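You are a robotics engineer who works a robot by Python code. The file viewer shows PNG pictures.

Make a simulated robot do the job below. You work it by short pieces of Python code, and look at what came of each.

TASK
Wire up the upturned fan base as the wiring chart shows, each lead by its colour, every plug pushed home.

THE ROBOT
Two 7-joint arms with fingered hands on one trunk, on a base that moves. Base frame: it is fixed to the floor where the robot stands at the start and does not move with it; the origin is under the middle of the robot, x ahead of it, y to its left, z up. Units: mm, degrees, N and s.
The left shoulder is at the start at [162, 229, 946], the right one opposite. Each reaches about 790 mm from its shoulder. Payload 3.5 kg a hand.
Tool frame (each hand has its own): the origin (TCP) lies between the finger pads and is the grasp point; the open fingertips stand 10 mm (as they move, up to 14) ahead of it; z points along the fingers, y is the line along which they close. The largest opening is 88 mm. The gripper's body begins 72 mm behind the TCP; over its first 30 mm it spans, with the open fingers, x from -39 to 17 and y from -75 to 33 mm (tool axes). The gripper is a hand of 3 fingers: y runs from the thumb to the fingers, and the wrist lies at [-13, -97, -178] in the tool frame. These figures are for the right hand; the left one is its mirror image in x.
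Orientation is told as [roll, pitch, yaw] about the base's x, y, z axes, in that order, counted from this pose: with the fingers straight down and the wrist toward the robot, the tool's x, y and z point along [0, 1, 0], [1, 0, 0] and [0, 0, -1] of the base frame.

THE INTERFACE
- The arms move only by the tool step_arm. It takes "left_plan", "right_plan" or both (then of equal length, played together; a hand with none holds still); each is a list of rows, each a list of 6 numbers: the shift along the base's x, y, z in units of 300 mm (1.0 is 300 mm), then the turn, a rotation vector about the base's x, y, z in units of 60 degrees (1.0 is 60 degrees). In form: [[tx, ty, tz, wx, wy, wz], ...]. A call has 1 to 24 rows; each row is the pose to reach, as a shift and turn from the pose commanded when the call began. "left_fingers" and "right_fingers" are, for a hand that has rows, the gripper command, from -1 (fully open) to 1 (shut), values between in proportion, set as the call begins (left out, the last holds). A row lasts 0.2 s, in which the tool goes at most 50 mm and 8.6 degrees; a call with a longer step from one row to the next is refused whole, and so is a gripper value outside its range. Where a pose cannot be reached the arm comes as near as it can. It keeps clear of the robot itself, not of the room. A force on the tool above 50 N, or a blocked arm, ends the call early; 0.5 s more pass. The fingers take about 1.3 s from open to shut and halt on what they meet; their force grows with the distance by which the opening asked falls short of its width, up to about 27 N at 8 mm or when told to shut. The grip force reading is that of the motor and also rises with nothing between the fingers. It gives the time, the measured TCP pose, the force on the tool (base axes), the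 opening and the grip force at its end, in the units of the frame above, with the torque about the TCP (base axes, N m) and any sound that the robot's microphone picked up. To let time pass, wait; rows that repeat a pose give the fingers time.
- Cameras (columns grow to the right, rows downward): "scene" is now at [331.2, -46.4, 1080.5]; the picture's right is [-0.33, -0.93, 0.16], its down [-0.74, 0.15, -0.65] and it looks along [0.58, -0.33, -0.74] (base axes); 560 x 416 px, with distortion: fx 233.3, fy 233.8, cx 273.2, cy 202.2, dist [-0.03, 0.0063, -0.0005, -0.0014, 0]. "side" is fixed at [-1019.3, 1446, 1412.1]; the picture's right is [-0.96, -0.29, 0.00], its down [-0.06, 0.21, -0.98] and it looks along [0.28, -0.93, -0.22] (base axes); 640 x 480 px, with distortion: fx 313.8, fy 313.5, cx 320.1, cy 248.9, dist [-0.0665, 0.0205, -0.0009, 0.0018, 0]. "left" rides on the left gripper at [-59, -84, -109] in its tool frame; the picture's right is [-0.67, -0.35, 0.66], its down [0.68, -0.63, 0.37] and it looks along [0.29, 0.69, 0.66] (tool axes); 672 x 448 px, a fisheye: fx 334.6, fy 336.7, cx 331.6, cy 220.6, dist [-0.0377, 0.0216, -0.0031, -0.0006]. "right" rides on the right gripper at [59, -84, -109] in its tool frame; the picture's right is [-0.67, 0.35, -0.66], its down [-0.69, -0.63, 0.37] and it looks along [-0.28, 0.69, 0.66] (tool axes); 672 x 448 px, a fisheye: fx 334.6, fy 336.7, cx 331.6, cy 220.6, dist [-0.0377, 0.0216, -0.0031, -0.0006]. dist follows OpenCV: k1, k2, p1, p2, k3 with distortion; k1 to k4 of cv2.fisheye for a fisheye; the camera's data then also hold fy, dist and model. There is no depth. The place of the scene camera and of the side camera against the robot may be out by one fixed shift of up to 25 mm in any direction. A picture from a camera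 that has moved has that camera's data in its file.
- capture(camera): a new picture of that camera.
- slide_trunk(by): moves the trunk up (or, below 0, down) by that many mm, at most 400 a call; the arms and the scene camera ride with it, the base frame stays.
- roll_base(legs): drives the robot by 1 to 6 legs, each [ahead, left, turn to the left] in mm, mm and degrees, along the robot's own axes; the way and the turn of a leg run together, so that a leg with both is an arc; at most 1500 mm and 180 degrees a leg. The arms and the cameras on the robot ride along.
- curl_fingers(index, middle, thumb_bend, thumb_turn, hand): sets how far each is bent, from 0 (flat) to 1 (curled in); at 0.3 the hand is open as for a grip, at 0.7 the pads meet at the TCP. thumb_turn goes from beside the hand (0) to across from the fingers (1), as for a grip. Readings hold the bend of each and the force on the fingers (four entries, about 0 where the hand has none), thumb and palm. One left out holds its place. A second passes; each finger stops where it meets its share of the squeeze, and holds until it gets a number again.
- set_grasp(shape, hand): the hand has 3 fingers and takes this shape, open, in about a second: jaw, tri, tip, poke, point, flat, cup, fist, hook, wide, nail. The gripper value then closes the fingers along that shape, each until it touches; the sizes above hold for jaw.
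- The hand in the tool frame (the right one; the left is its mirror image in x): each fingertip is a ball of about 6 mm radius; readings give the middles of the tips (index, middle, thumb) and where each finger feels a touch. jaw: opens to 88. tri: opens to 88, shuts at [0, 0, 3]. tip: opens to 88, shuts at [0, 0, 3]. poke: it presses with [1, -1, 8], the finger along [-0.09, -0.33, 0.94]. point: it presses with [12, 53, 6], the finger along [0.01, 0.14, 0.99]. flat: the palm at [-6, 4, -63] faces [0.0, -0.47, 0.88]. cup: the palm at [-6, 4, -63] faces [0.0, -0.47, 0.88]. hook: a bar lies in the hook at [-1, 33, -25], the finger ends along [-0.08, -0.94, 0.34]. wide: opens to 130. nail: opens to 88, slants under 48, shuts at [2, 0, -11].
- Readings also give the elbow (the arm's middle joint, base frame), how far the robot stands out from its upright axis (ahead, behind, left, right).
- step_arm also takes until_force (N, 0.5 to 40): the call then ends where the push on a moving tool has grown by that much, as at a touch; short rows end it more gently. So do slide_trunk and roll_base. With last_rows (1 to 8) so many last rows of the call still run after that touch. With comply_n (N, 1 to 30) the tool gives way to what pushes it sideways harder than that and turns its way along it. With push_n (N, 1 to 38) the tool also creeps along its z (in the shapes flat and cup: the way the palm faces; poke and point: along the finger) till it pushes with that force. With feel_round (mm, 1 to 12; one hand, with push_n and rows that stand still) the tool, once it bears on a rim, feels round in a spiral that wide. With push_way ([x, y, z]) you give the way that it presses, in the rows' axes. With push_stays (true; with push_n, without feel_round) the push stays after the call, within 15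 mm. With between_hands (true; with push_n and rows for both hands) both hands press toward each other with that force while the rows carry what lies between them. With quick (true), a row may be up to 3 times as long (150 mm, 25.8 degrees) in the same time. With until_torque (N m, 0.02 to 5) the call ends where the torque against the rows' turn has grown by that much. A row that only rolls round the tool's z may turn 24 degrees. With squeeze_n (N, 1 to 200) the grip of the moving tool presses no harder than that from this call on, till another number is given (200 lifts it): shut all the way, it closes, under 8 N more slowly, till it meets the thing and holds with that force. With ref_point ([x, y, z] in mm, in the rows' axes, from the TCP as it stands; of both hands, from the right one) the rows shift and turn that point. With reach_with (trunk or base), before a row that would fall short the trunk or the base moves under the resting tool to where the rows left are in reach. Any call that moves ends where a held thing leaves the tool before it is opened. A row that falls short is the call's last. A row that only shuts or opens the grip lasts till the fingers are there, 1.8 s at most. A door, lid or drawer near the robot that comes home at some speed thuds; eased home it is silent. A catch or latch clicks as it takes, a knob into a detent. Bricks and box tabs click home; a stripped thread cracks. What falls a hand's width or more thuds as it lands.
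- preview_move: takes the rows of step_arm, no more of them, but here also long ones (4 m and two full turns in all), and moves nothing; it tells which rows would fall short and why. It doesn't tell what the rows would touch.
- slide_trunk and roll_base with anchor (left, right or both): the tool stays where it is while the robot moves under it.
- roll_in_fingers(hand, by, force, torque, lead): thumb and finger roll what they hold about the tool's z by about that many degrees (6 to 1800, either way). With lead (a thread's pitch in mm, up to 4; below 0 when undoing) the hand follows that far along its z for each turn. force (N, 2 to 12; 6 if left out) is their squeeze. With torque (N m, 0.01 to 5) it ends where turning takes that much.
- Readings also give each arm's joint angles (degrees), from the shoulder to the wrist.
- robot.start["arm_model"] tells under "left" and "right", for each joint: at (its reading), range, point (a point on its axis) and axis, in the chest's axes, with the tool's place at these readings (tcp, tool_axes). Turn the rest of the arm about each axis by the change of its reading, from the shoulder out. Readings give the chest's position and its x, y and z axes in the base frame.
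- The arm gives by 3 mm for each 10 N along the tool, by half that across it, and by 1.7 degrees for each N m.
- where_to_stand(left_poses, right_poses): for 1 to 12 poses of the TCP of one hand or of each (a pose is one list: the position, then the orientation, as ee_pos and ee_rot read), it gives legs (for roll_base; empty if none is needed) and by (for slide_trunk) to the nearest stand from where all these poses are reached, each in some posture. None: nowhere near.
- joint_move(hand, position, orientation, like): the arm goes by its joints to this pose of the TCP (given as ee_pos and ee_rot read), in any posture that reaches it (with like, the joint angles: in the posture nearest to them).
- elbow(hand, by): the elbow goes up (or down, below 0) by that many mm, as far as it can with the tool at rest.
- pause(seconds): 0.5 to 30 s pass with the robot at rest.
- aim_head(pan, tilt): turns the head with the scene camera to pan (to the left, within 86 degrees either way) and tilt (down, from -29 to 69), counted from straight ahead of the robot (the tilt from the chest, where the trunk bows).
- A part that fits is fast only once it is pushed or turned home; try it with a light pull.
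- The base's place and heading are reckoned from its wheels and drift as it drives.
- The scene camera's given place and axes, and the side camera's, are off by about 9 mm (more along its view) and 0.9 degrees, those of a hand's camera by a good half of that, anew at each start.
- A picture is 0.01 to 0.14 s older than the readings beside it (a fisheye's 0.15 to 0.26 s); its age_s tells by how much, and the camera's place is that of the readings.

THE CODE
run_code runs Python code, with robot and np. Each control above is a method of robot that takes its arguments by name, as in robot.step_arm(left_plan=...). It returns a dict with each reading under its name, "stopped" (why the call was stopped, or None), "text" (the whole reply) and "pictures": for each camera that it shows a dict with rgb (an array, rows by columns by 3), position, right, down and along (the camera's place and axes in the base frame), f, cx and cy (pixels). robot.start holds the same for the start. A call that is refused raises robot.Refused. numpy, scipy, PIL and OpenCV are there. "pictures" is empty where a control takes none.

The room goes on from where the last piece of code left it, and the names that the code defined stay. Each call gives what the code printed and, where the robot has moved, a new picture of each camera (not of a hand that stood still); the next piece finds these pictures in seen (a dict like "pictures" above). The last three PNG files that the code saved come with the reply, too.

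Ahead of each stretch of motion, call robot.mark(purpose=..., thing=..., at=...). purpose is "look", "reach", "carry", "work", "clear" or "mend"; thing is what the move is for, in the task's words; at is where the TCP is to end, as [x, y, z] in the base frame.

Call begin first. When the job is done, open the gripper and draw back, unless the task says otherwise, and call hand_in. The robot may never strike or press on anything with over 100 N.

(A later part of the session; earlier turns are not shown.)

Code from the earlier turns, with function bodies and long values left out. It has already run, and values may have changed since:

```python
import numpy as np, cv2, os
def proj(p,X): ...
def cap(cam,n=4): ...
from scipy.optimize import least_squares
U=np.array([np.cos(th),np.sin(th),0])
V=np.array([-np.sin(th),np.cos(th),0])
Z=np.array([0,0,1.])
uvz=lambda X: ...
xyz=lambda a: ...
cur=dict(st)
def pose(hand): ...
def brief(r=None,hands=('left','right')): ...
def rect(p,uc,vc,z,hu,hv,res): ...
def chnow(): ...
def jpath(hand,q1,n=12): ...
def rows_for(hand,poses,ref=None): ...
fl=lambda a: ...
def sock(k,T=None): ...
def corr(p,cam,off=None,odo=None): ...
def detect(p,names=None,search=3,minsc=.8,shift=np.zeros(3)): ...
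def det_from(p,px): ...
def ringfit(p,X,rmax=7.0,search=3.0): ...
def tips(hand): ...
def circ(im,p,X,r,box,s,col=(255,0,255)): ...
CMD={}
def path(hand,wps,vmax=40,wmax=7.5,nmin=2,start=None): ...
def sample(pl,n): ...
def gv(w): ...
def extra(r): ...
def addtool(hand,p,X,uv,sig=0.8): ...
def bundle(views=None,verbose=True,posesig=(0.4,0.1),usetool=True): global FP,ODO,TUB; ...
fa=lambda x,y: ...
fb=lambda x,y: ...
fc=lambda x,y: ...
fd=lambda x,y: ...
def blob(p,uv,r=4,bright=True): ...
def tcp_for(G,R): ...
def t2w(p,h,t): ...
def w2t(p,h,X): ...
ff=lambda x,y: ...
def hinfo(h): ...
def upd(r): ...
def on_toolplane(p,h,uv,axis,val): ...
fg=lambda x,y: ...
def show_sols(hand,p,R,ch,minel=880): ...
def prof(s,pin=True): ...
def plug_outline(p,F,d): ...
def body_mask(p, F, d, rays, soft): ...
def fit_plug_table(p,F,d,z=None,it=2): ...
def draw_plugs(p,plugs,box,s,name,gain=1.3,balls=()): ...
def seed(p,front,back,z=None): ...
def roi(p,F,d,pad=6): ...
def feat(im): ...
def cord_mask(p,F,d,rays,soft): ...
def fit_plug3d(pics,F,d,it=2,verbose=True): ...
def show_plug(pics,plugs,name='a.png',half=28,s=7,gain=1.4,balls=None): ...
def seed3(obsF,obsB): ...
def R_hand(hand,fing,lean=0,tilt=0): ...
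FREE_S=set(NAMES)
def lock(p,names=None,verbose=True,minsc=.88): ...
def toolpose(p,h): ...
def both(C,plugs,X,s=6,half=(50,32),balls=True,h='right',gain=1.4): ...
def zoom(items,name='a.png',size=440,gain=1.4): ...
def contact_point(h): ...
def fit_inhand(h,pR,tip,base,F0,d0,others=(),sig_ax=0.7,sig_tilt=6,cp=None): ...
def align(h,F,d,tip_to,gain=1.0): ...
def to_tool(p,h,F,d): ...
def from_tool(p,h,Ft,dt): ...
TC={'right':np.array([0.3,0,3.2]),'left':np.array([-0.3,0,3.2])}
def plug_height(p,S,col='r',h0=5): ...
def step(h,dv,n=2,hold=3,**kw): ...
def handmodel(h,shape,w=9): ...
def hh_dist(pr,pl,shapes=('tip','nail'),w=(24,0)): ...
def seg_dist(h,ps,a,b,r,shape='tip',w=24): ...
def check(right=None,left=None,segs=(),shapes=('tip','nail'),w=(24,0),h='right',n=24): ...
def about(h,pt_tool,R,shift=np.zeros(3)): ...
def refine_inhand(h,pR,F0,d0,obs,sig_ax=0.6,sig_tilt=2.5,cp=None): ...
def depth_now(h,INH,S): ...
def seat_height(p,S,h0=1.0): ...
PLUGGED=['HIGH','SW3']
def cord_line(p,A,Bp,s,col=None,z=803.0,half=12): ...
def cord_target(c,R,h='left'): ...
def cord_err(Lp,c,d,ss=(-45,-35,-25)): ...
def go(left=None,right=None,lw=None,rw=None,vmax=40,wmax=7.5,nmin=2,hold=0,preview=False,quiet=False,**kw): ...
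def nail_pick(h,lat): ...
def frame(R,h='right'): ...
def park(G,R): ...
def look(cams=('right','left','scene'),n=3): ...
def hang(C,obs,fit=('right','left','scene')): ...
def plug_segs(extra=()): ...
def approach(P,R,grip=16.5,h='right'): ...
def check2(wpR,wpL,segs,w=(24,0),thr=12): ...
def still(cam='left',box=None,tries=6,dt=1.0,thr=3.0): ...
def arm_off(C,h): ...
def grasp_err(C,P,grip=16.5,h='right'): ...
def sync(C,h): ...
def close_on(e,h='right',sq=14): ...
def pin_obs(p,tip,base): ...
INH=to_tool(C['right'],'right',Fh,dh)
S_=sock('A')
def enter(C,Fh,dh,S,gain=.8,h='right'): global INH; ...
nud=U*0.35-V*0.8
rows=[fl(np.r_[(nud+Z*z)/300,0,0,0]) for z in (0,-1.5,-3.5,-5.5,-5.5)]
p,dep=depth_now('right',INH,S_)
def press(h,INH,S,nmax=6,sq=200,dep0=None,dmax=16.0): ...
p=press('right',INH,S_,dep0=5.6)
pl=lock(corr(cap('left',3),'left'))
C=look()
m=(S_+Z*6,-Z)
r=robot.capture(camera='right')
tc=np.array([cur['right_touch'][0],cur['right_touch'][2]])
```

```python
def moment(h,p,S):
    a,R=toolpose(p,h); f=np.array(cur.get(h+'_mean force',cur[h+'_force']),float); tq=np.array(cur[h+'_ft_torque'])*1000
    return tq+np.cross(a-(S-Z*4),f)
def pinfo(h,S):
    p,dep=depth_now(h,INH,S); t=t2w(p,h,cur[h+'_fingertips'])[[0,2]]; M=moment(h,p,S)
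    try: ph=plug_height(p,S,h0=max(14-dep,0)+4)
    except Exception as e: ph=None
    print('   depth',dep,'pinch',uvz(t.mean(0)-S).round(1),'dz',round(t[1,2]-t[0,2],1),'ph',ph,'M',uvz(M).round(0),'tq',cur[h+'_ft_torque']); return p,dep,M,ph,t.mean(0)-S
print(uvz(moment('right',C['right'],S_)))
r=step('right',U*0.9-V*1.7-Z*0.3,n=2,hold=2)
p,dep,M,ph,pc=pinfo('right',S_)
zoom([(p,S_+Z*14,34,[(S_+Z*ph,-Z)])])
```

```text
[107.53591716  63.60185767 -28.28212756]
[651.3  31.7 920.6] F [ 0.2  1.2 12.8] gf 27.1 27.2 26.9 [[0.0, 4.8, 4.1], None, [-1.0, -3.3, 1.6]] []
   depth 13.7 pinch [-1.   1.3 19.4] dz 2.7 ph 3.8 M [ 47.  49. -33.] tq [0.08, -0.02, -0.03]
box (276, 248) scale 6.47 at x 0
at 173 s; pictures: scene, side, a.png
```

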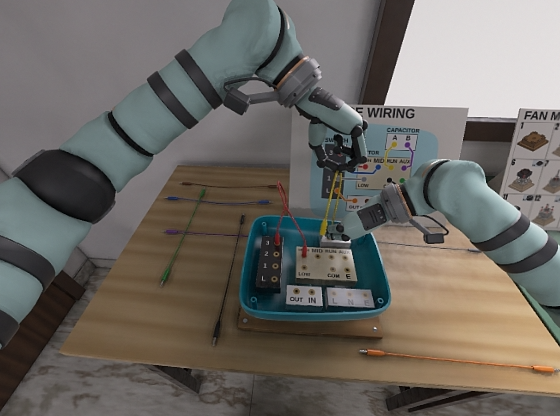

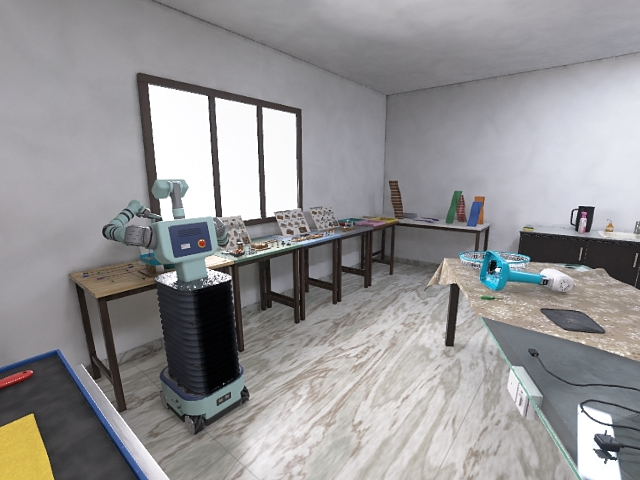

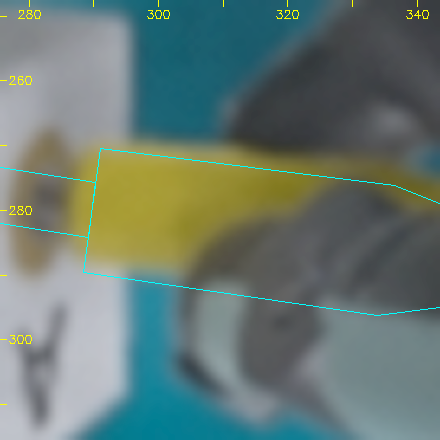

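```python
r=step('right',U*0.9-V*0.9-Z*2.0,n=2,hold=2)
p,dep,M,ph,pc=pinfo('right',S_)
pl=lock(corr(cap('left',3),'left'))
zoom([(p,S_+Z*14,34,[(S_+Z*ph,-Z)]),(p,S_+Z*4,20,[]),(pl,S_+Z*10,22,[])])
```

```text
[652.8  32.3 919.5] F [ 0.6  1.3 10.4] gf 27.1 26.6 25.7 [[0.7, 5.9, 4.2], None, [1.7, -4.2, 2.3]] []
   depth 16.3 pinch [-0.4 -0.1 15.7] dz 0.5 ph 0.1 M [-15.  21.  19.] tq [0.02, -0.01, 0.02]
lock left 14 rms 0.05 [ 0.54  0.58 -1.06 -0.03  0.15  0.03]
box (282, 246) scale 6.47 at x 0
box (275, 257) scale 11.0 at x 440
box (436, 345) scale 10.0 at x 880
at 174 s; pictures: scene, side, a.png
```

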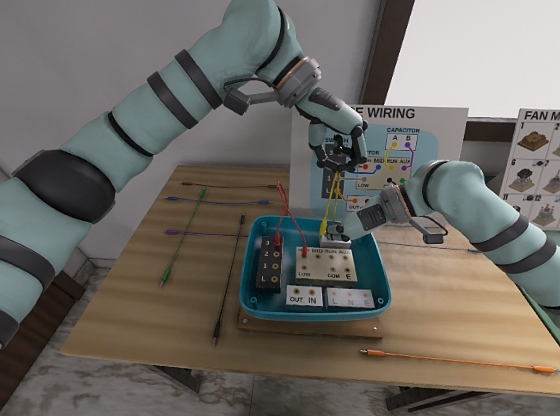

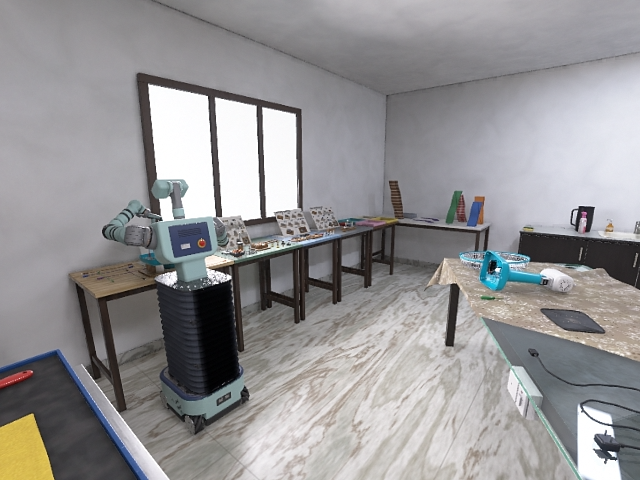

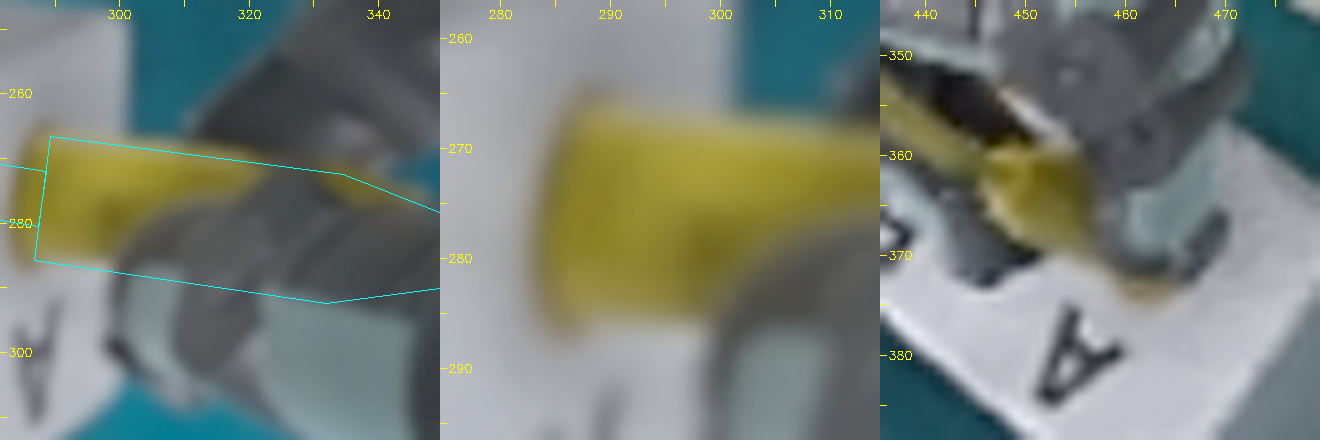

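```python
PLUGGED.append('A'); FREE_S.discard('A') if hasattr(FREE_S,'discard') else FREE_S.remove('A')
C=look()
X0=xyz([598,64,992])
zoom([(C['left'],X0,50,[]),(C['scene'],X0,30,[]),(C['right'],X0,90,[])])
print([proj(C[c],X0).round(1) for c in C]); brief()
```

```text
lock right 10 rms 0.12 [-0.09 -0.47  0.46  0.02  0.04  0.06]
lock left 14 rms 0.04 [ 0.55  0.58 -1.06 -0.03  0.15  0.03]
lock scene 12 rms 0.08 [ 0.61  0.56 -0.46 -0.05  0.07 -0.03]
box (432, 248) scale 4.4 at x 0
box (291, 198) scale 7.33 at x 440
box (398, 80) scale 2.44 at x 880
[array([488.4, 170.5]), array([482. , 298.5]), array([321.7, 228.6])]
left uvz [ 628.8   48.2 1080.2] rot [0.3, -11.9, -135.3] F [ 0.3 -0.7  0.3] w 0.0 gf 14.1 q [  94.   29.  -43.   74.  145. -100.  -15.] el [ 534.  374. 1114.]
right uvz [652.8  32.3 919.5] rot [-37.5, -5.0, 102.1] F [ 1.2  1.7 10.6] w 0.0 gf 27.1 q [ 52.  47. -29. 104. 121. -80. -65.] el [ 434. -302.  968.]
at 174 s; pictures: a.png
```

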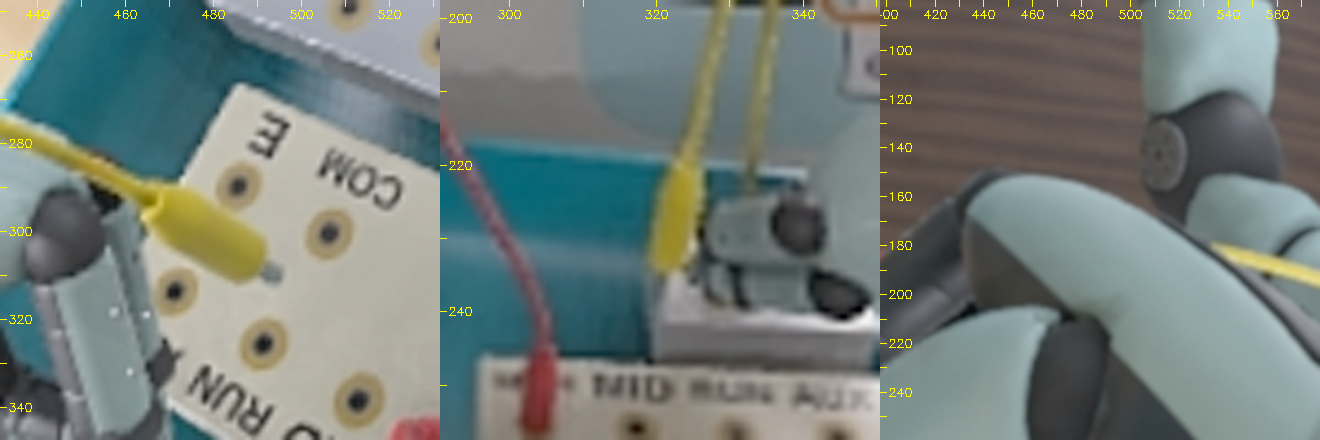

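```python
P=hang(C,{'left':(478,300.5),'scene':(322.5,227.5)},fit=('left','scene'))
sync(C,'right'); p0,R0=CMD['right']
RS=R_hand('right',125,36)
hl,y=frame(RS)
G,wp=approach(P,RS)
wpR=[(p0+hl*14+Z*5,R0),(p0+hl*38-y*8+Z*22,R0),(wp[0][0]+hl*6-y*22-Z*8,RS)]+wp
segs=plug_segs([('hang',P[0]+P[1]*14,P[0]-P[1]*30,4.5),('cordS',P[0]-P[1]*30,pose('left')[0],1.5),('cordL',S_+Z*30,pose('left')[0],1.5)])
check2(wpR,None,segs,w=(26,0),thr=30)
for w in wpR: print(uvz(w[0]).round(1))
pr=sample(path('right',wpR),16)
for x in pr: print(uvz(x[0]).round(0),[ (nm,float(seg_dist('right',x,a,b,r_,'tip',26)[0])) for nm,a,b,r_ in segs[-4:]])
```

```text
F [599.2  61.2 978.5] d [-0.069 -0.039 -0.997] tilt 4.5
hands 2.2 ('wrist', 'ix0', 23)
  HIGH 20.9 ('ix0', 0) end 59.7
  A 6.4 ('th2', 0) end 70.5
  hang 5.7 ('md1', 23) end 5.7
  cordS 6.0 ('md1', 23) end 6.0
  cordL 2.4 ('md1', 0) end 23.5
[640.1  25.3 924.8]
[625.    5.  941.8]
[ 582.3   15.  1001.7]
[ 574.6   36.5 1009.7]
[587.5  52.9 999.7]
[599.   60.9 997.7]
[648.  31. 921.] [('A', 6.6), ('hang', 14.4), ('cordS', 31.3), ('cordL', 3.6)]
[640.  24. 927.] [('A', 10.4), ('hang', 13.5), ('cordS', 33.1), ('cordL', 13.5)]
[634.  17. 933.] [('A', 17.2), ('hang', 12.9), ('cordS', 36.5), ('cordL', 19.4)]
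[627.  12. 941.] [('A', 26.5), ('hang', 13.4), ('cordS', 38.7), ('cordL', 26.0)]
[620.   9. 949.] [('A', 36.3), ('hang', 16.4), ('cordS', 36.8), ('cordL', 32.1)]
[613.   8. 958.] [('A', 44.6), ('hang', 19.3), ('cordS', 33.2), ('cordL', 37.7)]
[606.   9. 968.] [('A', 53.1), ('hang', 20.8), ('cordS', 29.2), ('cordL', 42.9)]
[599.  11. 978.] [('A', 62.6), ('hang', 22.6), ('cordS', 28.5), ('cordL', 45.8)]
[592.  14. 988.] [('A', 72.1), ('hang', 25.2), ('cordS', 30.7), ('cordL', 48.4)]
[586.  18. 996.] [('A', 80.0), ('hang', 25.8), ('cordS', 32.3), ('cordL', 49.5)]
[ 582.   24. 1002.] [('A', 85.5), ('hang', 24.9), ('cordS', 29.8), ('cordL', 49.1)]
[ 581.   33. 1004.] [('A', 86.5), ('hang', 21.5), ('cordS', 25.8), ('cordL', 46.1)]
[ 583.   42. 1004.] [('A', 84.0), ('hang', 16.5), ('cordS', 20.9), ('cordL', 41.1)]
[ 587.   51. 1002.] [('A', 79.4), ('hang', 11.5), ('cordS', 16.9), ('cordL', 35.4)]
[596.  59. 998.] [('A', 72.4), ('hang', 7.0), ('cordS', 9.7), ('cordL', 27.5)]
[599.  61. 998.] [('A', 70.5), ('hang', 5.7), ('cordS', 6.0), ('cordL', 23.5)]
at 174 s; pictures: none, as the robot has not moved
```

```python
pL,RLn=pose('left')
for fb,le in ((125,36),(125,42),(115,36),(135,36),(145,36)):
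    R=R_hand('right',fb,le); tg=G-R@TC['right']
    print(fb,le,[ (lb,lt,hh_dist((tg,R),(pL,R_hand('left',lb,0,lt)),('tip','nail'),(24,0))) for lb,lt in ((-112,12),(-112,22),(-100,12))])
```

```text
125 36 [(-112, 12, (np.float64(1.4), 'wrist', 'ix0')), (-112, 22, (np.float64(7.1), 'wrist', 'ix0')), (-100, 12, (np.float64(3.6), 'wrist', 'ix0'))]
125 42 [(-112, 12, (np.float64(13.0), 'wrist', 'ix0')), (-112, 22, (np.float64(19.1), 'wrist', 'ix0')), (-100, 12, (np.float64(15.5), 'wrist', 'ix0'))]
115 36 [(-112, 12, (np.float64(8.2), 'wrist', 'ix0')), (-112, 22, (np.float64(13.5), 'wrist', 'ix0')), (-100, 12, (np.float64(11.7), 'wrist', 'ix0'))]
135 36 [(-112, 12, (np.float64(-4.6), 'wrist', 'ix0')), (-112, 22, (np.float64(1.4), 'wrist', 'ix0')), (-100, 12, (np.float64(-3.8), 'wrist', 'ix0'))]
145 36 [(-112, 12, (np.float64(-9.1), 'wrist', 'ix0')), (-112, 22, (np.float64(-3.4), 'wrist', 'md0')), (-100, 12, (np.float64(-10.1), 'wrist', 'ix0'))]
at 174 s; pictures: none, as the robot has not moved
```

```python
RS=R_hand('right',116,36); RL=R_hand('left',-106,0,19)
S2=sock('RUN')
for z in (16,30):
    tg=S2+Z*z-RS@TC['right']; print(z,[(nm,seg_dist('right',(tg,RS),a,b,r_,'tip',26)) for nm,a,b,r_ in plug_segs([('redcord',sock('HIGH')+Z*26,sock('HIGH')+Z*80+U*10+V*8,2)])])
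hl,y=frame(RS); G,wp=approach(P,RS)
pL,_=CMD.get('left') or pose('left')
# turn the left about its pinch
cpL=np.array([-2,0,-11.]); RL0=(CMD.get('left') or pose('left'))[1]
pL2=pL+RL0@cpL-RL@cpL-Z*3
wpR=[(p0+hl*14+Z*5,R0),(p0+hl*38-y*8+Z*22,R0),(wp[0][0]+hl*6-y*22-Z*10,RS),(wp[0][0]-Z*3,RS)]
check2(wpR,[(pL2,RL)],segs,w=(26,0),thr=20)
robot.mark(purpose='clear',thing='yellow plug in socket A',at=list(map(float,wpR[1][0])))
r=upd(robot.step_arm(right_plan=[fl(np.r_[Z*1.5/300,0,0,0])]*2,right_fingers=gv(26))); hinfo('right'); CMD.pop('right',None)
robot.mark(purpose='reach',thing='second yellow plug',at=list(map(float,wp[-1][0])))
go(right=wpR,left=[(pL2,RL)],rw=24,vmax=22,hold=2)
C=look()
zoom([(C['left'],G,50,[]),(C['scene'],G,30,[]),(C['right'],G,70,[])])
print(seat_height(C['left'],sock('A')))
```

```text
16 [('HIGH', (np.float64(21.3), 'ix1')), ('SW3', (np.float64(79.2), 'md0')), ('A', (np.float64(30.7), 'th2')), ('redcord', (np.float64(24.1), 'ix1'))]
30 [('HIGH', (np.float64(22.6), 'ix1')), ('SW3', (np.float64(80.6), 'ix1')), ('A', (np.float64(31.0), 'th2')), ('redcord', (np.float64(25.0), 'ix1'))]
hands 47.4 ('wrist', 'ix0', 23)
  A 6.1 ('th2', 0) end 95.3
  hang 9.9 ('ix0', 5) end 25.7
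  cordL 2.0 ('md1', 0) end 54.6
{'grip_width': 9.5, 'grip_force': 0.0, 'finger forces': [0.2, 0.0, 0.0, 0.0, 0.1, 0.0], 'fingertips': [[-0.9, 11.2, 3.7], [-5.6, -2.3, -49.6], [0.8, -10.8, 1.7]], 'touch': None}
left uvz [ 628.5   46.  1078.1] rot [0.3, -19.0, -129.3] F [-0.  -0.2  0.2] w 0.0 gf 13.7 q [ 88.  31. -39.  81. 139. -91. -14.] el [ 528.  393. 1084.]
right uvz [ 570.4   39.7 1008.1] rot [-36.3, 0.0, 92.9] F [-0.9 -0.   0.3] w 21.8 gf 0.2 q [ 62.  60. -30. 130. 113. -76. -30.] el [ 438. -336. 1044.]
lock right 12 rms 0.05 [ 0.96 -1.63 -0.82  0.    0.02  0.  ]
lock left 14 rms 0.05 [-0.59 -0.32 -0.99 -0.02  0.03 -0.04]
lock scene 14 rms 0.08 [ 0.74  0.56 -0.13 -0.06  0.07 -0.04]
box (435, 264) scale 4.4 at x 0
box (292, 196) scale 7.33 at x 440
box (245, 241) scale 3.14 at x 880
-1.3
at 178 s; pictures: scene, right, left, side, a.png
```

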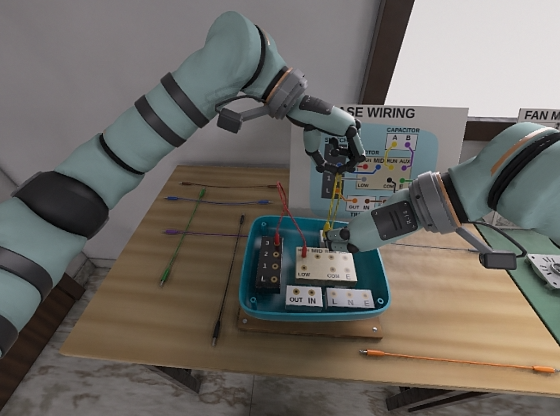

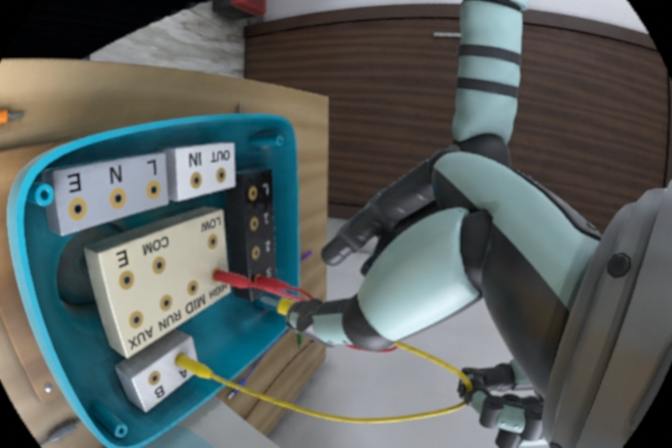

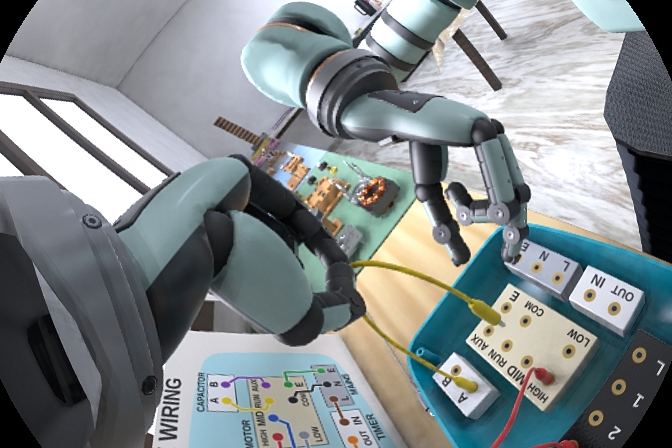

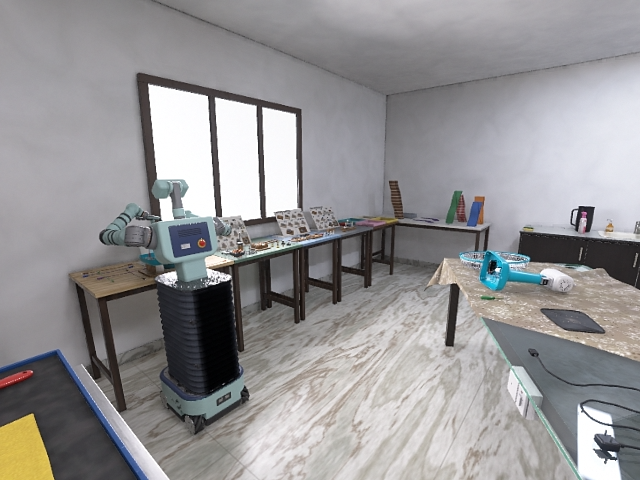

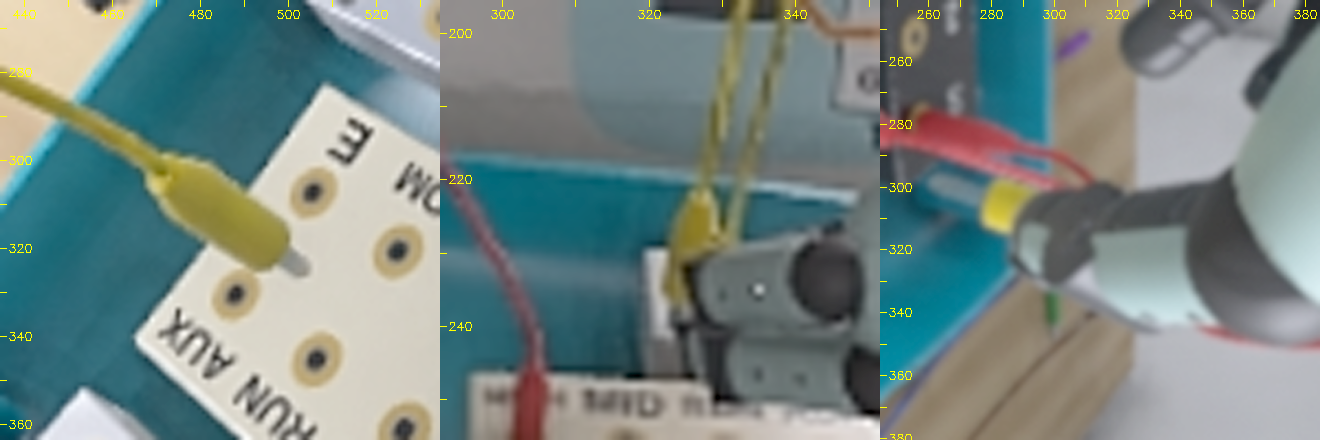

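```python
def fit_pts(obs,F0,d0=-Z,sig_tilt=8):
    a=np.cross(d0,[1,.3,.1]); a/=np.linalg.norm(a); b=np.cross(d0,a)
    def mk(x):
        d=d0+a*x[3]+b*x[4]; return F0+x[:3],d/np.linalg.norm(d)
    def res(x):
        F,d=mk(x); out=[x[3:]/np.radians(sig_tilt),x[:3]/30]
        for p,s,uv,sg,*ac in obs:
            e=proj(p,F-d*s)-np.array(uv)
            if ac and ac[0]:
                t=proj(p,F-d*(s+2))-proj(p,F-d*s); t/=np.linalg.norm(t); e=np.array([e@[-t[1],t[0]]])
            out.append(e/sg)
        return np.concatenate(out)
    o=least_squares(res,np.zeros(5)); F,d=mk(o.x); print('chi2 %.1f'%(o.fun@o.fun),'F',uvz(F).round(1),'d',uvz(d).round(3)); return F,d
P=fit_pts([(C['left'],-13.6,(504,325),.7),(C['left'],0,(495,319.5),.5,1),(C['left'],30,(471,303),.7),(C['right'],-13.6,(259.5,298),.7),(C['right'],2,(283,306),.5,1)],P[0])
P3=fit_plug3d([C['left']],*P) if False else None
zoom([(C['left'],P[0]+Z*8,30,[P]),(C['scene'],P[0]+Z*8,20,[P]),(C['right'],P[0]+Z*8,40,[P])])
```

```text
chi2 1.1 F [598.1  56.3 975.3] d [-0.072  0.023 -0.997]
box (459, 284) scale 7.33 at x 0
box (305, 212) scale 11.0 at x 440
box (252, 268) scale 5.5 at x 880
at 178 s; pictures: a.png
```

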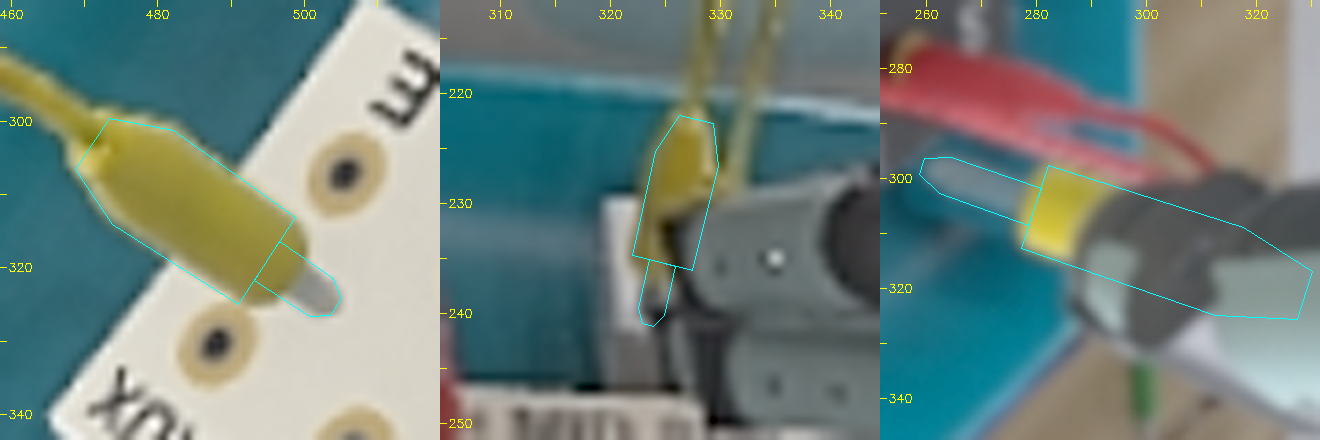

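```python
sync(C,'right'); hl,y=frame(RS); G,wp=approach(P,RS)
wpR=[(wp[1][0],RS),(wp[2][0]-hl*1.1,RS)]
segs=plug_segs([('hang',P[0]+P[1]*14,P[0]-P[1]*30,4.5)])
check2(wpR,None,segs,thr=10)
go(right=wpR,vmax=12,hold=2)
C=look()
e=grasp_err(C,P)
both(C,[P],G,half=(50,45))
```

```text
hands 16.2 ('wrist', 'ix0', 23)
  hang 5.0 ('md1', 23) end 5.0
right uvz [599.7  54.2 992.9] rot [-36.3, 0.0, 93.0] F [-0.3  0.6  0.8] w 21.8 gf 0.2 q [ 63.  55. -33. 124. 110. -76. -33.] el [ 453. -314. 1028.]
lock right 13 rms 0.05 [ 0.54 -0.39 -1.16  0.13  0.06 -0.01]
lock left 13 rms 0.04 [-0.06 -0.15 -1.04 -0.04  0.04 -0.05]
lock scene 14 rms 0.08 [ 0.73  0.57 -0.05 -0.07  0.08 -0.05]
err lean 0.9 fingers -0.5 up -0.3 tips [ 0.2 -0.5  4. ]
at 179 s; pictures: scene, right, side, a.png
```

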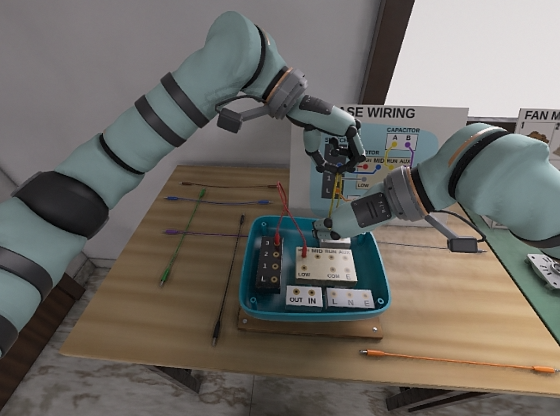

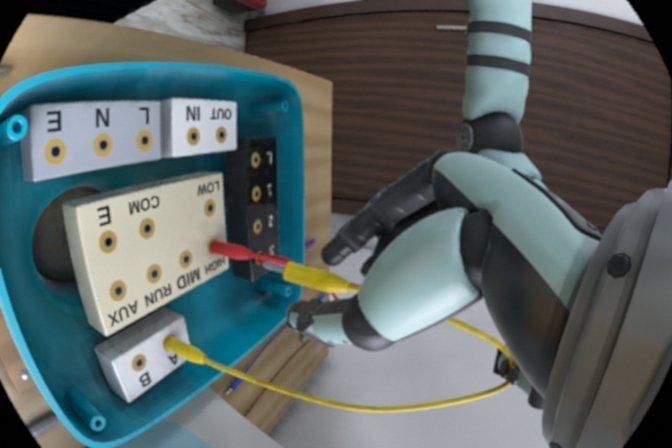

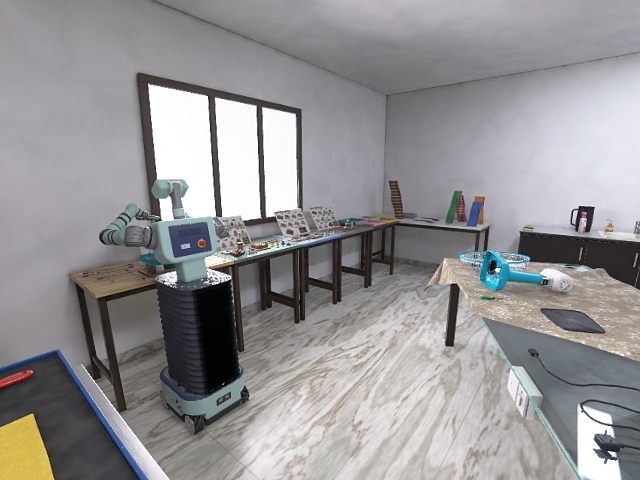

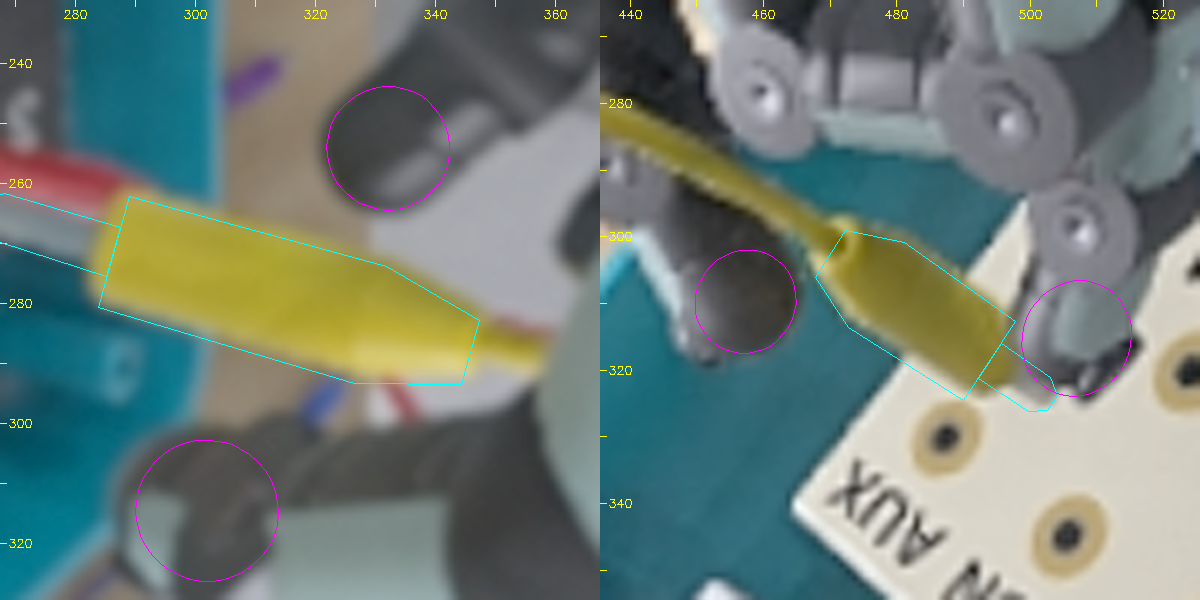

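```python
P2=fit_plug3d([C['right'],C['left']],*P)
e=grasp_err(C,P2); print(TC['right'])
both(C,[P2],G,half=(50,45))
```

```text
F [597.4  55.9 975.9] d [-0.07  -0.015 -0.997] tilt 4.1
err lean 1.4 fingers -0.0 up 0.2 tips [ 0.2 -0.5  4. ]
[0.3 0.  3.2]
at 179 s; pictures: a.png
```

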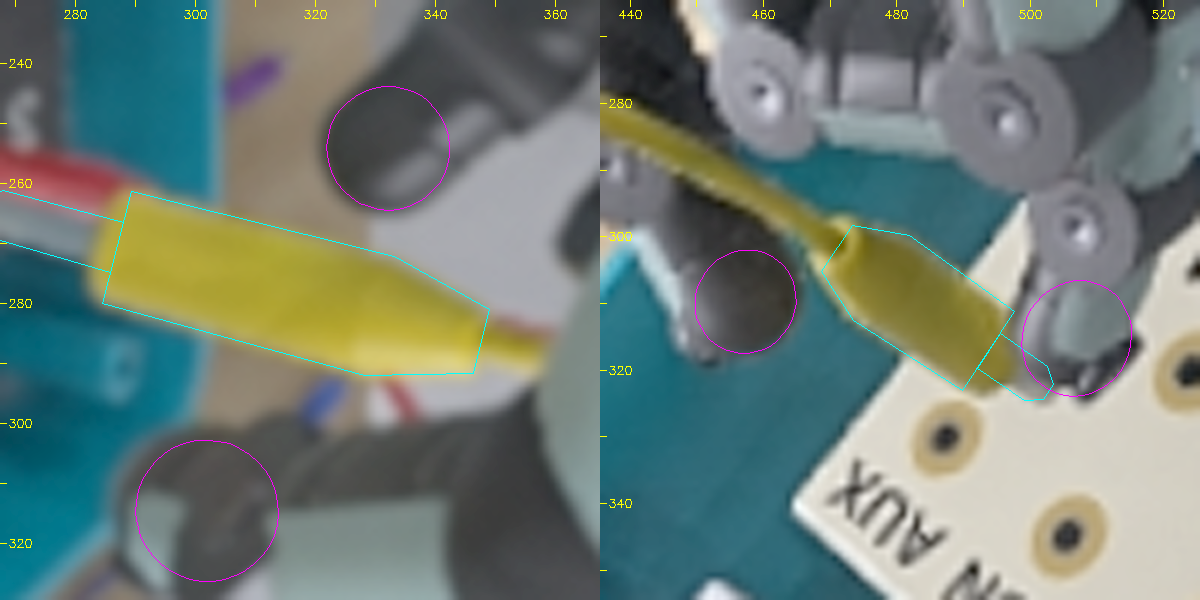

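```python
r=upd(robot.step_arm(right_plan=[[0]*6]*3,right_fingers=1,squeeze_n=5)); hinfo('right')
C=look()
both(C,[P2],G,half=(50,45))
```

```text
{'grip_width': 3.4, 'grip_force': 4.5, 'finger forces': [5.9, 0.1, 0.0, 0.0, 6.0, 0.1], 'fingertips': [[1.1, 7.0, 3.9], [-8.1, -2.5, -44.2], [0.2, -9.1, 1.8]], 'touch': [[1.4, 3.9, 3.1], None, [1.5, -4.6, 2.5]]}
lock right 14 rms 0.05 [ 0.53 -0.5  -1.22  0.1   0.09 -0.01]
lock left 13 rms 0.04 [-0.07 -0.24 -1.02 -0.05  0.04 -0.05]
lock scene 14 rms 0.08 [ 0.7   0.58  0.   -0.06  0.08 -0.04]
at 181 s; pictures: scene, right, side, a.png
```

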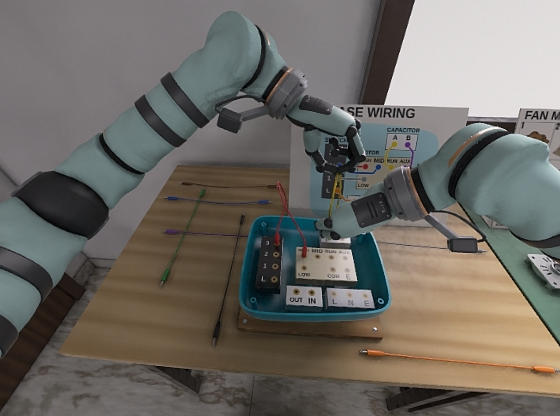

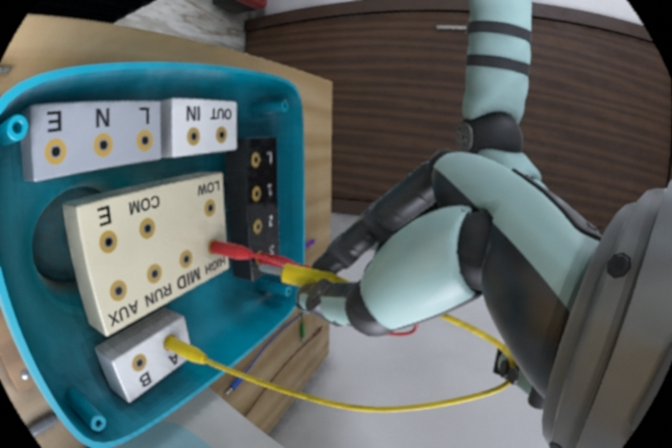

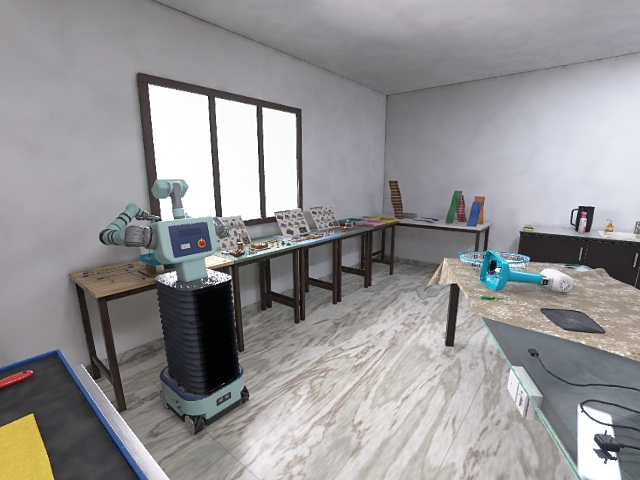

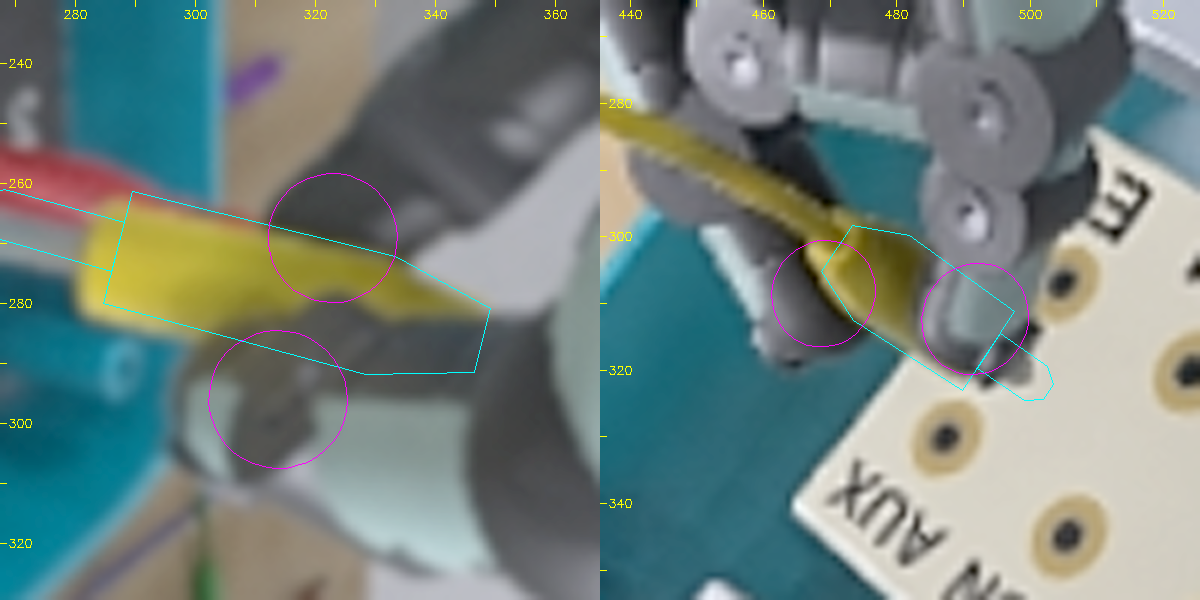

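```python
zoom([(C['right'],np.array([275,272]),25,[]),(C['left'],np.array([485,310]),25,[])],size=600)
```

```text
box (250, 247) scale 12.0 at x 0
box (460, 285) scale 12.0 at x 600
at 181 s; pictures: a.png
```

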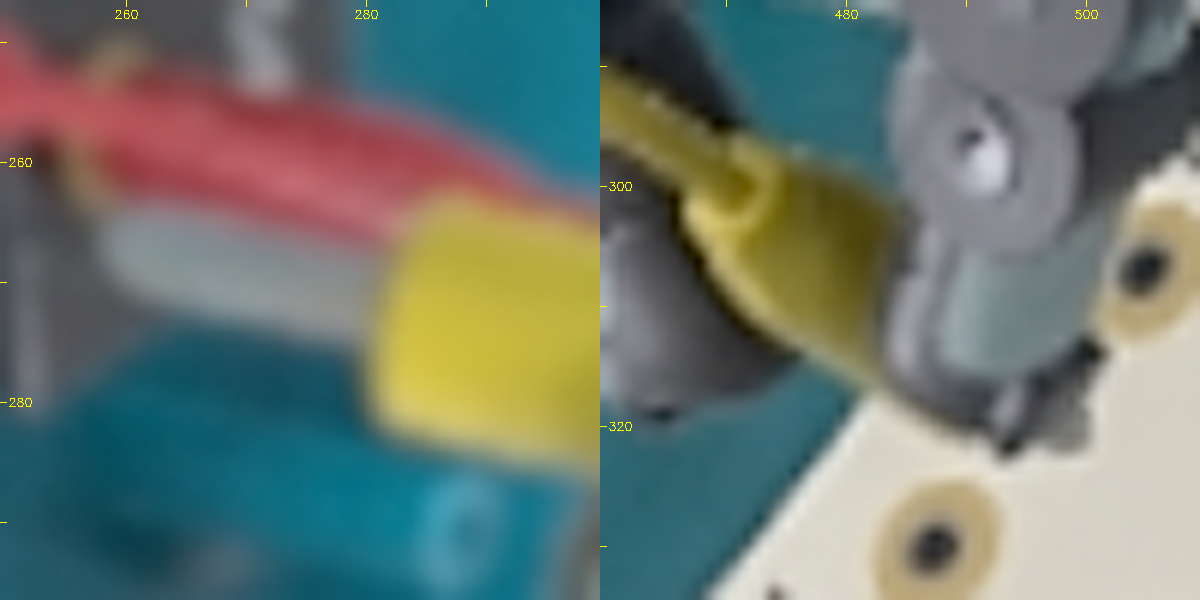

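```python
F,d=refine_inhand('right',C['right'],*P2,pin_obs(C['right'],(257.8,267),(279,271.7))+[(C['left'],30,np.array([470.5,300.3]),1.0),(C['left'],-13.6,np.array([499,320.5]),1.0)],sig_tilt=4)
INH=to_tool(C['right'],'right',F,d); S_=sock('RUN')
sync(C,'right'); pt,Rt=align('right',F,d,S_+Z*5,1.0)
p0=CMD['right'][0]; mv=pt-p0; print(uvz(mv))
pL,RLc=CMD.get('left') or pose('left')
wpR=[(p0+mv*np.array([.85,.85,.55]),Rt),(pt,Rt)]
wpL=[(pL+mv*np.array([.85,.85,.55])-Z*3+V*4,RLc),(pL+mv-Z*6+V*8,RLc)]
check2(wpR,wpL,plug_segs(),w=(9,0),thr=20)
robot.mark(purpose='carry',thing='second yellow plug to motor socket RUN',at=list(map(float,pt)))
go(right=wpR,left=wpL,vmax=16,hold=2,squeeze_n=14); hinfo('right')
C=look()
Fh,dh=from_tool(C['right'],'right',*INH); print(uvz(Fh+14*dh-S_),uvz(dh))
zoom([(C['right'],S_+Z*12,26,[]),(C['right'],S_+Z*12,26,[(Fh,dh)]),(C['left'],S_+Z*22,26,[(Fh,dh)])])
```

```text
chi2 6.9 tip [596.6   51.8  961.72] sd [0.29 0.51 0.35] d [-0.063 -0.085 -0.994] tilt 6.1 grip at 16.7
[  7.94259696 -20.73122803 -54.83808168]
hands 16.8 ('wrist', 'ix0', 0)
left uvz [ 637.    31.5 1016.5] rot [0.3, -19.0, -129.3] F [0.8 0.9 0.2] w 0.0 gf 13.7 q [ 82.  27. -40.  79. 133. -88. -20.] el [ 522.  385. 1050.]
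right uvz [608.8  33.8 938.4] rot [-41.4, -2.9, 93.2] F [0.2 0.1 0.9] w 2.8 gf 8.7 q [ 47.  53. -28. 123. 104. -70. -49.] el [ 406. -330.  974.]
{'grip_width': 2.8, 'grip_force': 8.7, 'finger forces': [8.6, 0.1, 0.1, 0.0, 8.6, 0.1], 'fingertips': [[0.7, 7.0, 4.2], [-7.5, -2.0, -49.4], [0.2, -8.9, 3.4]], 'touch': [[0.6, 4.0, 3.5], None, [1.4, -5.3, 2.4]]}
lock right 12 rms 0.14 [ 0.52 -0.2  -0.27  0.07  0.03 -0.02]
lock left 12 rms 0.05 [-0.67 -0.9  -2.01 -0.04  0.03 -0.07]
lock scene 10 rms 0.05 [ 0.61  0.47 -0.29 -0.06  0.08 -0.03]
[ 1.26222971 -0.24662756  4.67371544] [-0.00439733  0.00155748 -0.99998912]
box (245, 241) scale 8.46 at x 0
box (245, 241) scale 8.46 at x 440
box (453, 281) scale 8.46 at x 880
at 183 s; pictures: scene, right, left, side, a.png
```

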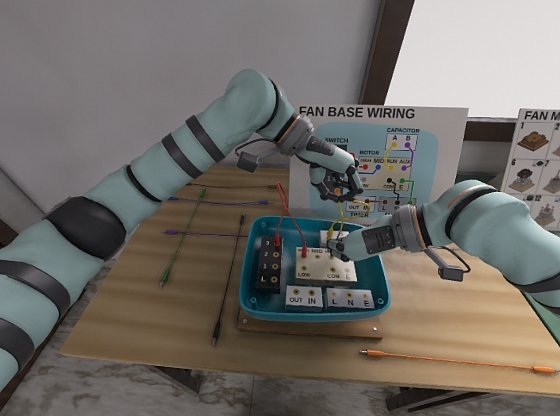

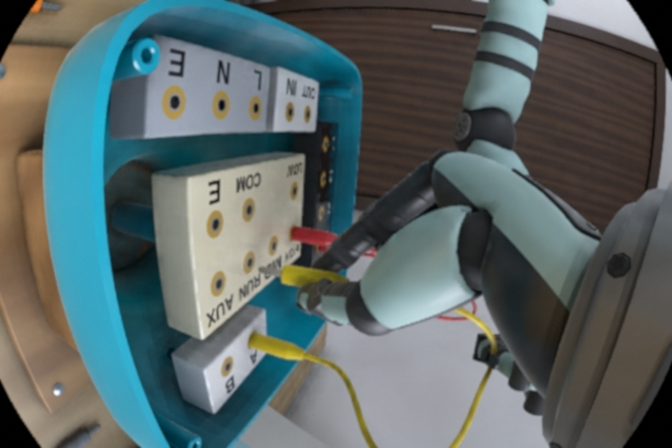

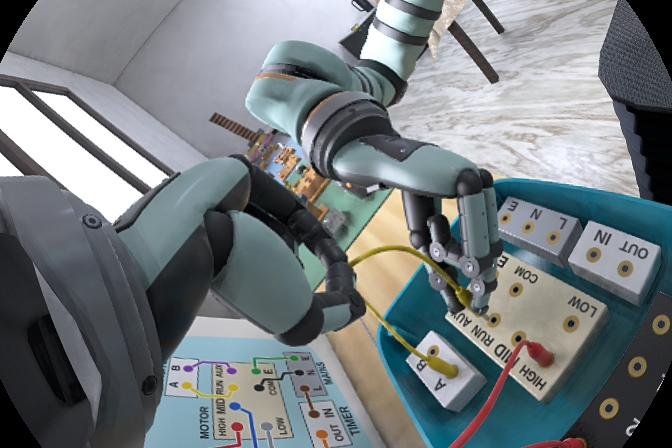

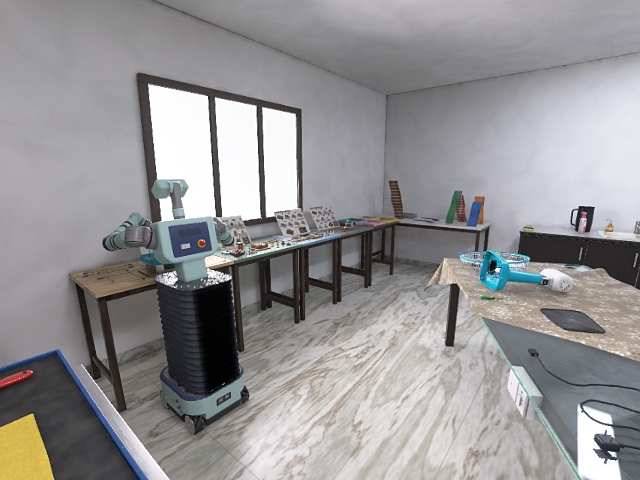

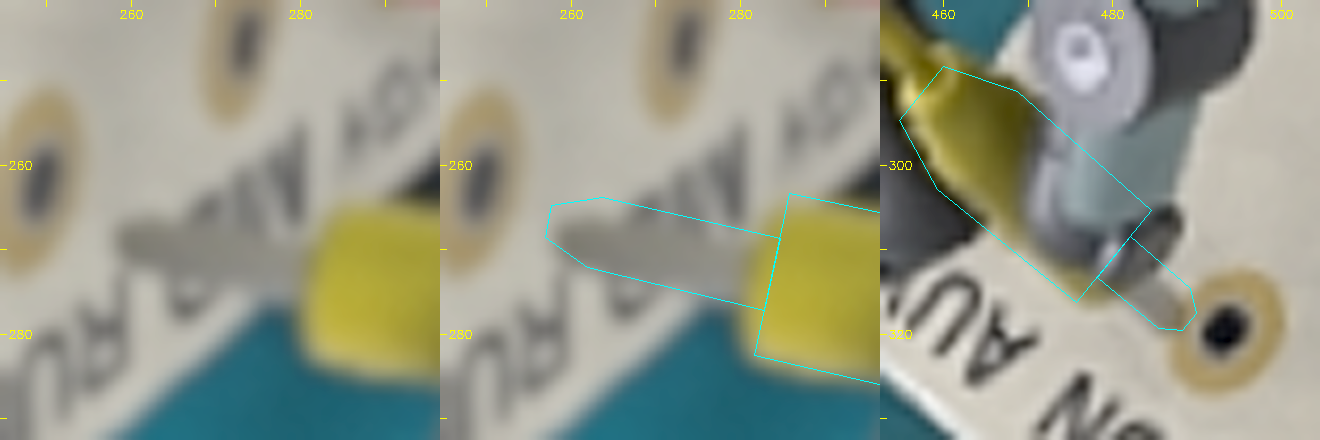

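```python
Fh,dh=refine_inhand('right',C['right'],Fh,dh,pin_obs(C['right'],(258.2,268.8),(279,272.7))+[(C['left'],30,np.array([458.3,290.3]),.8),(C['left'],-13.6,np.array([488.2,318]),.7)],sig_tilt=3)
print(uvz(Fh+14*dh-S_))
robot.mark(purpose='work',thing='yellow plug into motor socket RUN',at=list(map(float,pose('right')[0]-Z*19)))
p,dep=enter(C,Fh,dh,S_)
p,dep,M,ph,pc=pinfo('right',S_)
zoom([(p,S_+Z*10,30,[]),(p,S_+Z*10,30,[from_tool(p,'right',*INH)])])
```

```text
chi2 12.2 tip [608.55  33.22 906.65] sd [0.24 0.4  0.26] d [ 0.019 -0.025 -1.   ] tilt 1.8 grip at 15.8
[ 1.90300319 -0.6907796   5.0320631 ]
STOPPED: stopped in row 7 (right hand): the force on the tool changed by as much as was asked; the commanded pose now lies on the row's line, as far along as the tool got
right uvz [606.9  34.4 928.7] rot [-41.3, -4.0, 93.2] F [1.9 0.1 3.2] w 1.3 gf 13.4 q [ 45.  52. -28. 123. 103. -68. -51.] el [ 399. -332.  965.]
{'grip_width': 1.3, 'grip_force': 13.4, 'finger forces': [13.2, 0.1, 0.0, 0.0, 14.4, 0.0], 'fingertips': [[0.7, 7.0, 4.2], [-7.5, -2.0, -49.4], [-0.7, -8.0, 1.7]], 'touch': [[1.1, 4.3, 2.5], None, [0.3, -4.3, 1.5]]}
depth 4.8
code65:7: RuntimeWarning: Mean of empty slice.
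  ft=feat(im); ref=ft[(hs>h0+2.5)&(hs<h0+4.5)].mean(0); dist=np.linalg.norm(ft-ref,axis=1)
numpy/_core/_methods.py:136: RuntimeWarning: invalid value encountered in divide
  ret = um.true_divide(
   depth 4.8 pinch [ 1.5  2.7 25.9] dz 1.7 ph 13.9 M [-17.  -4.  -0.] tq [-0.02, 0.0, 0.0]
box (255, 245) scale 7.33 at x 0
box (255, 245) scale 7.33 at x 440
at 185 s; pictures: scene, right, side, a.png
```

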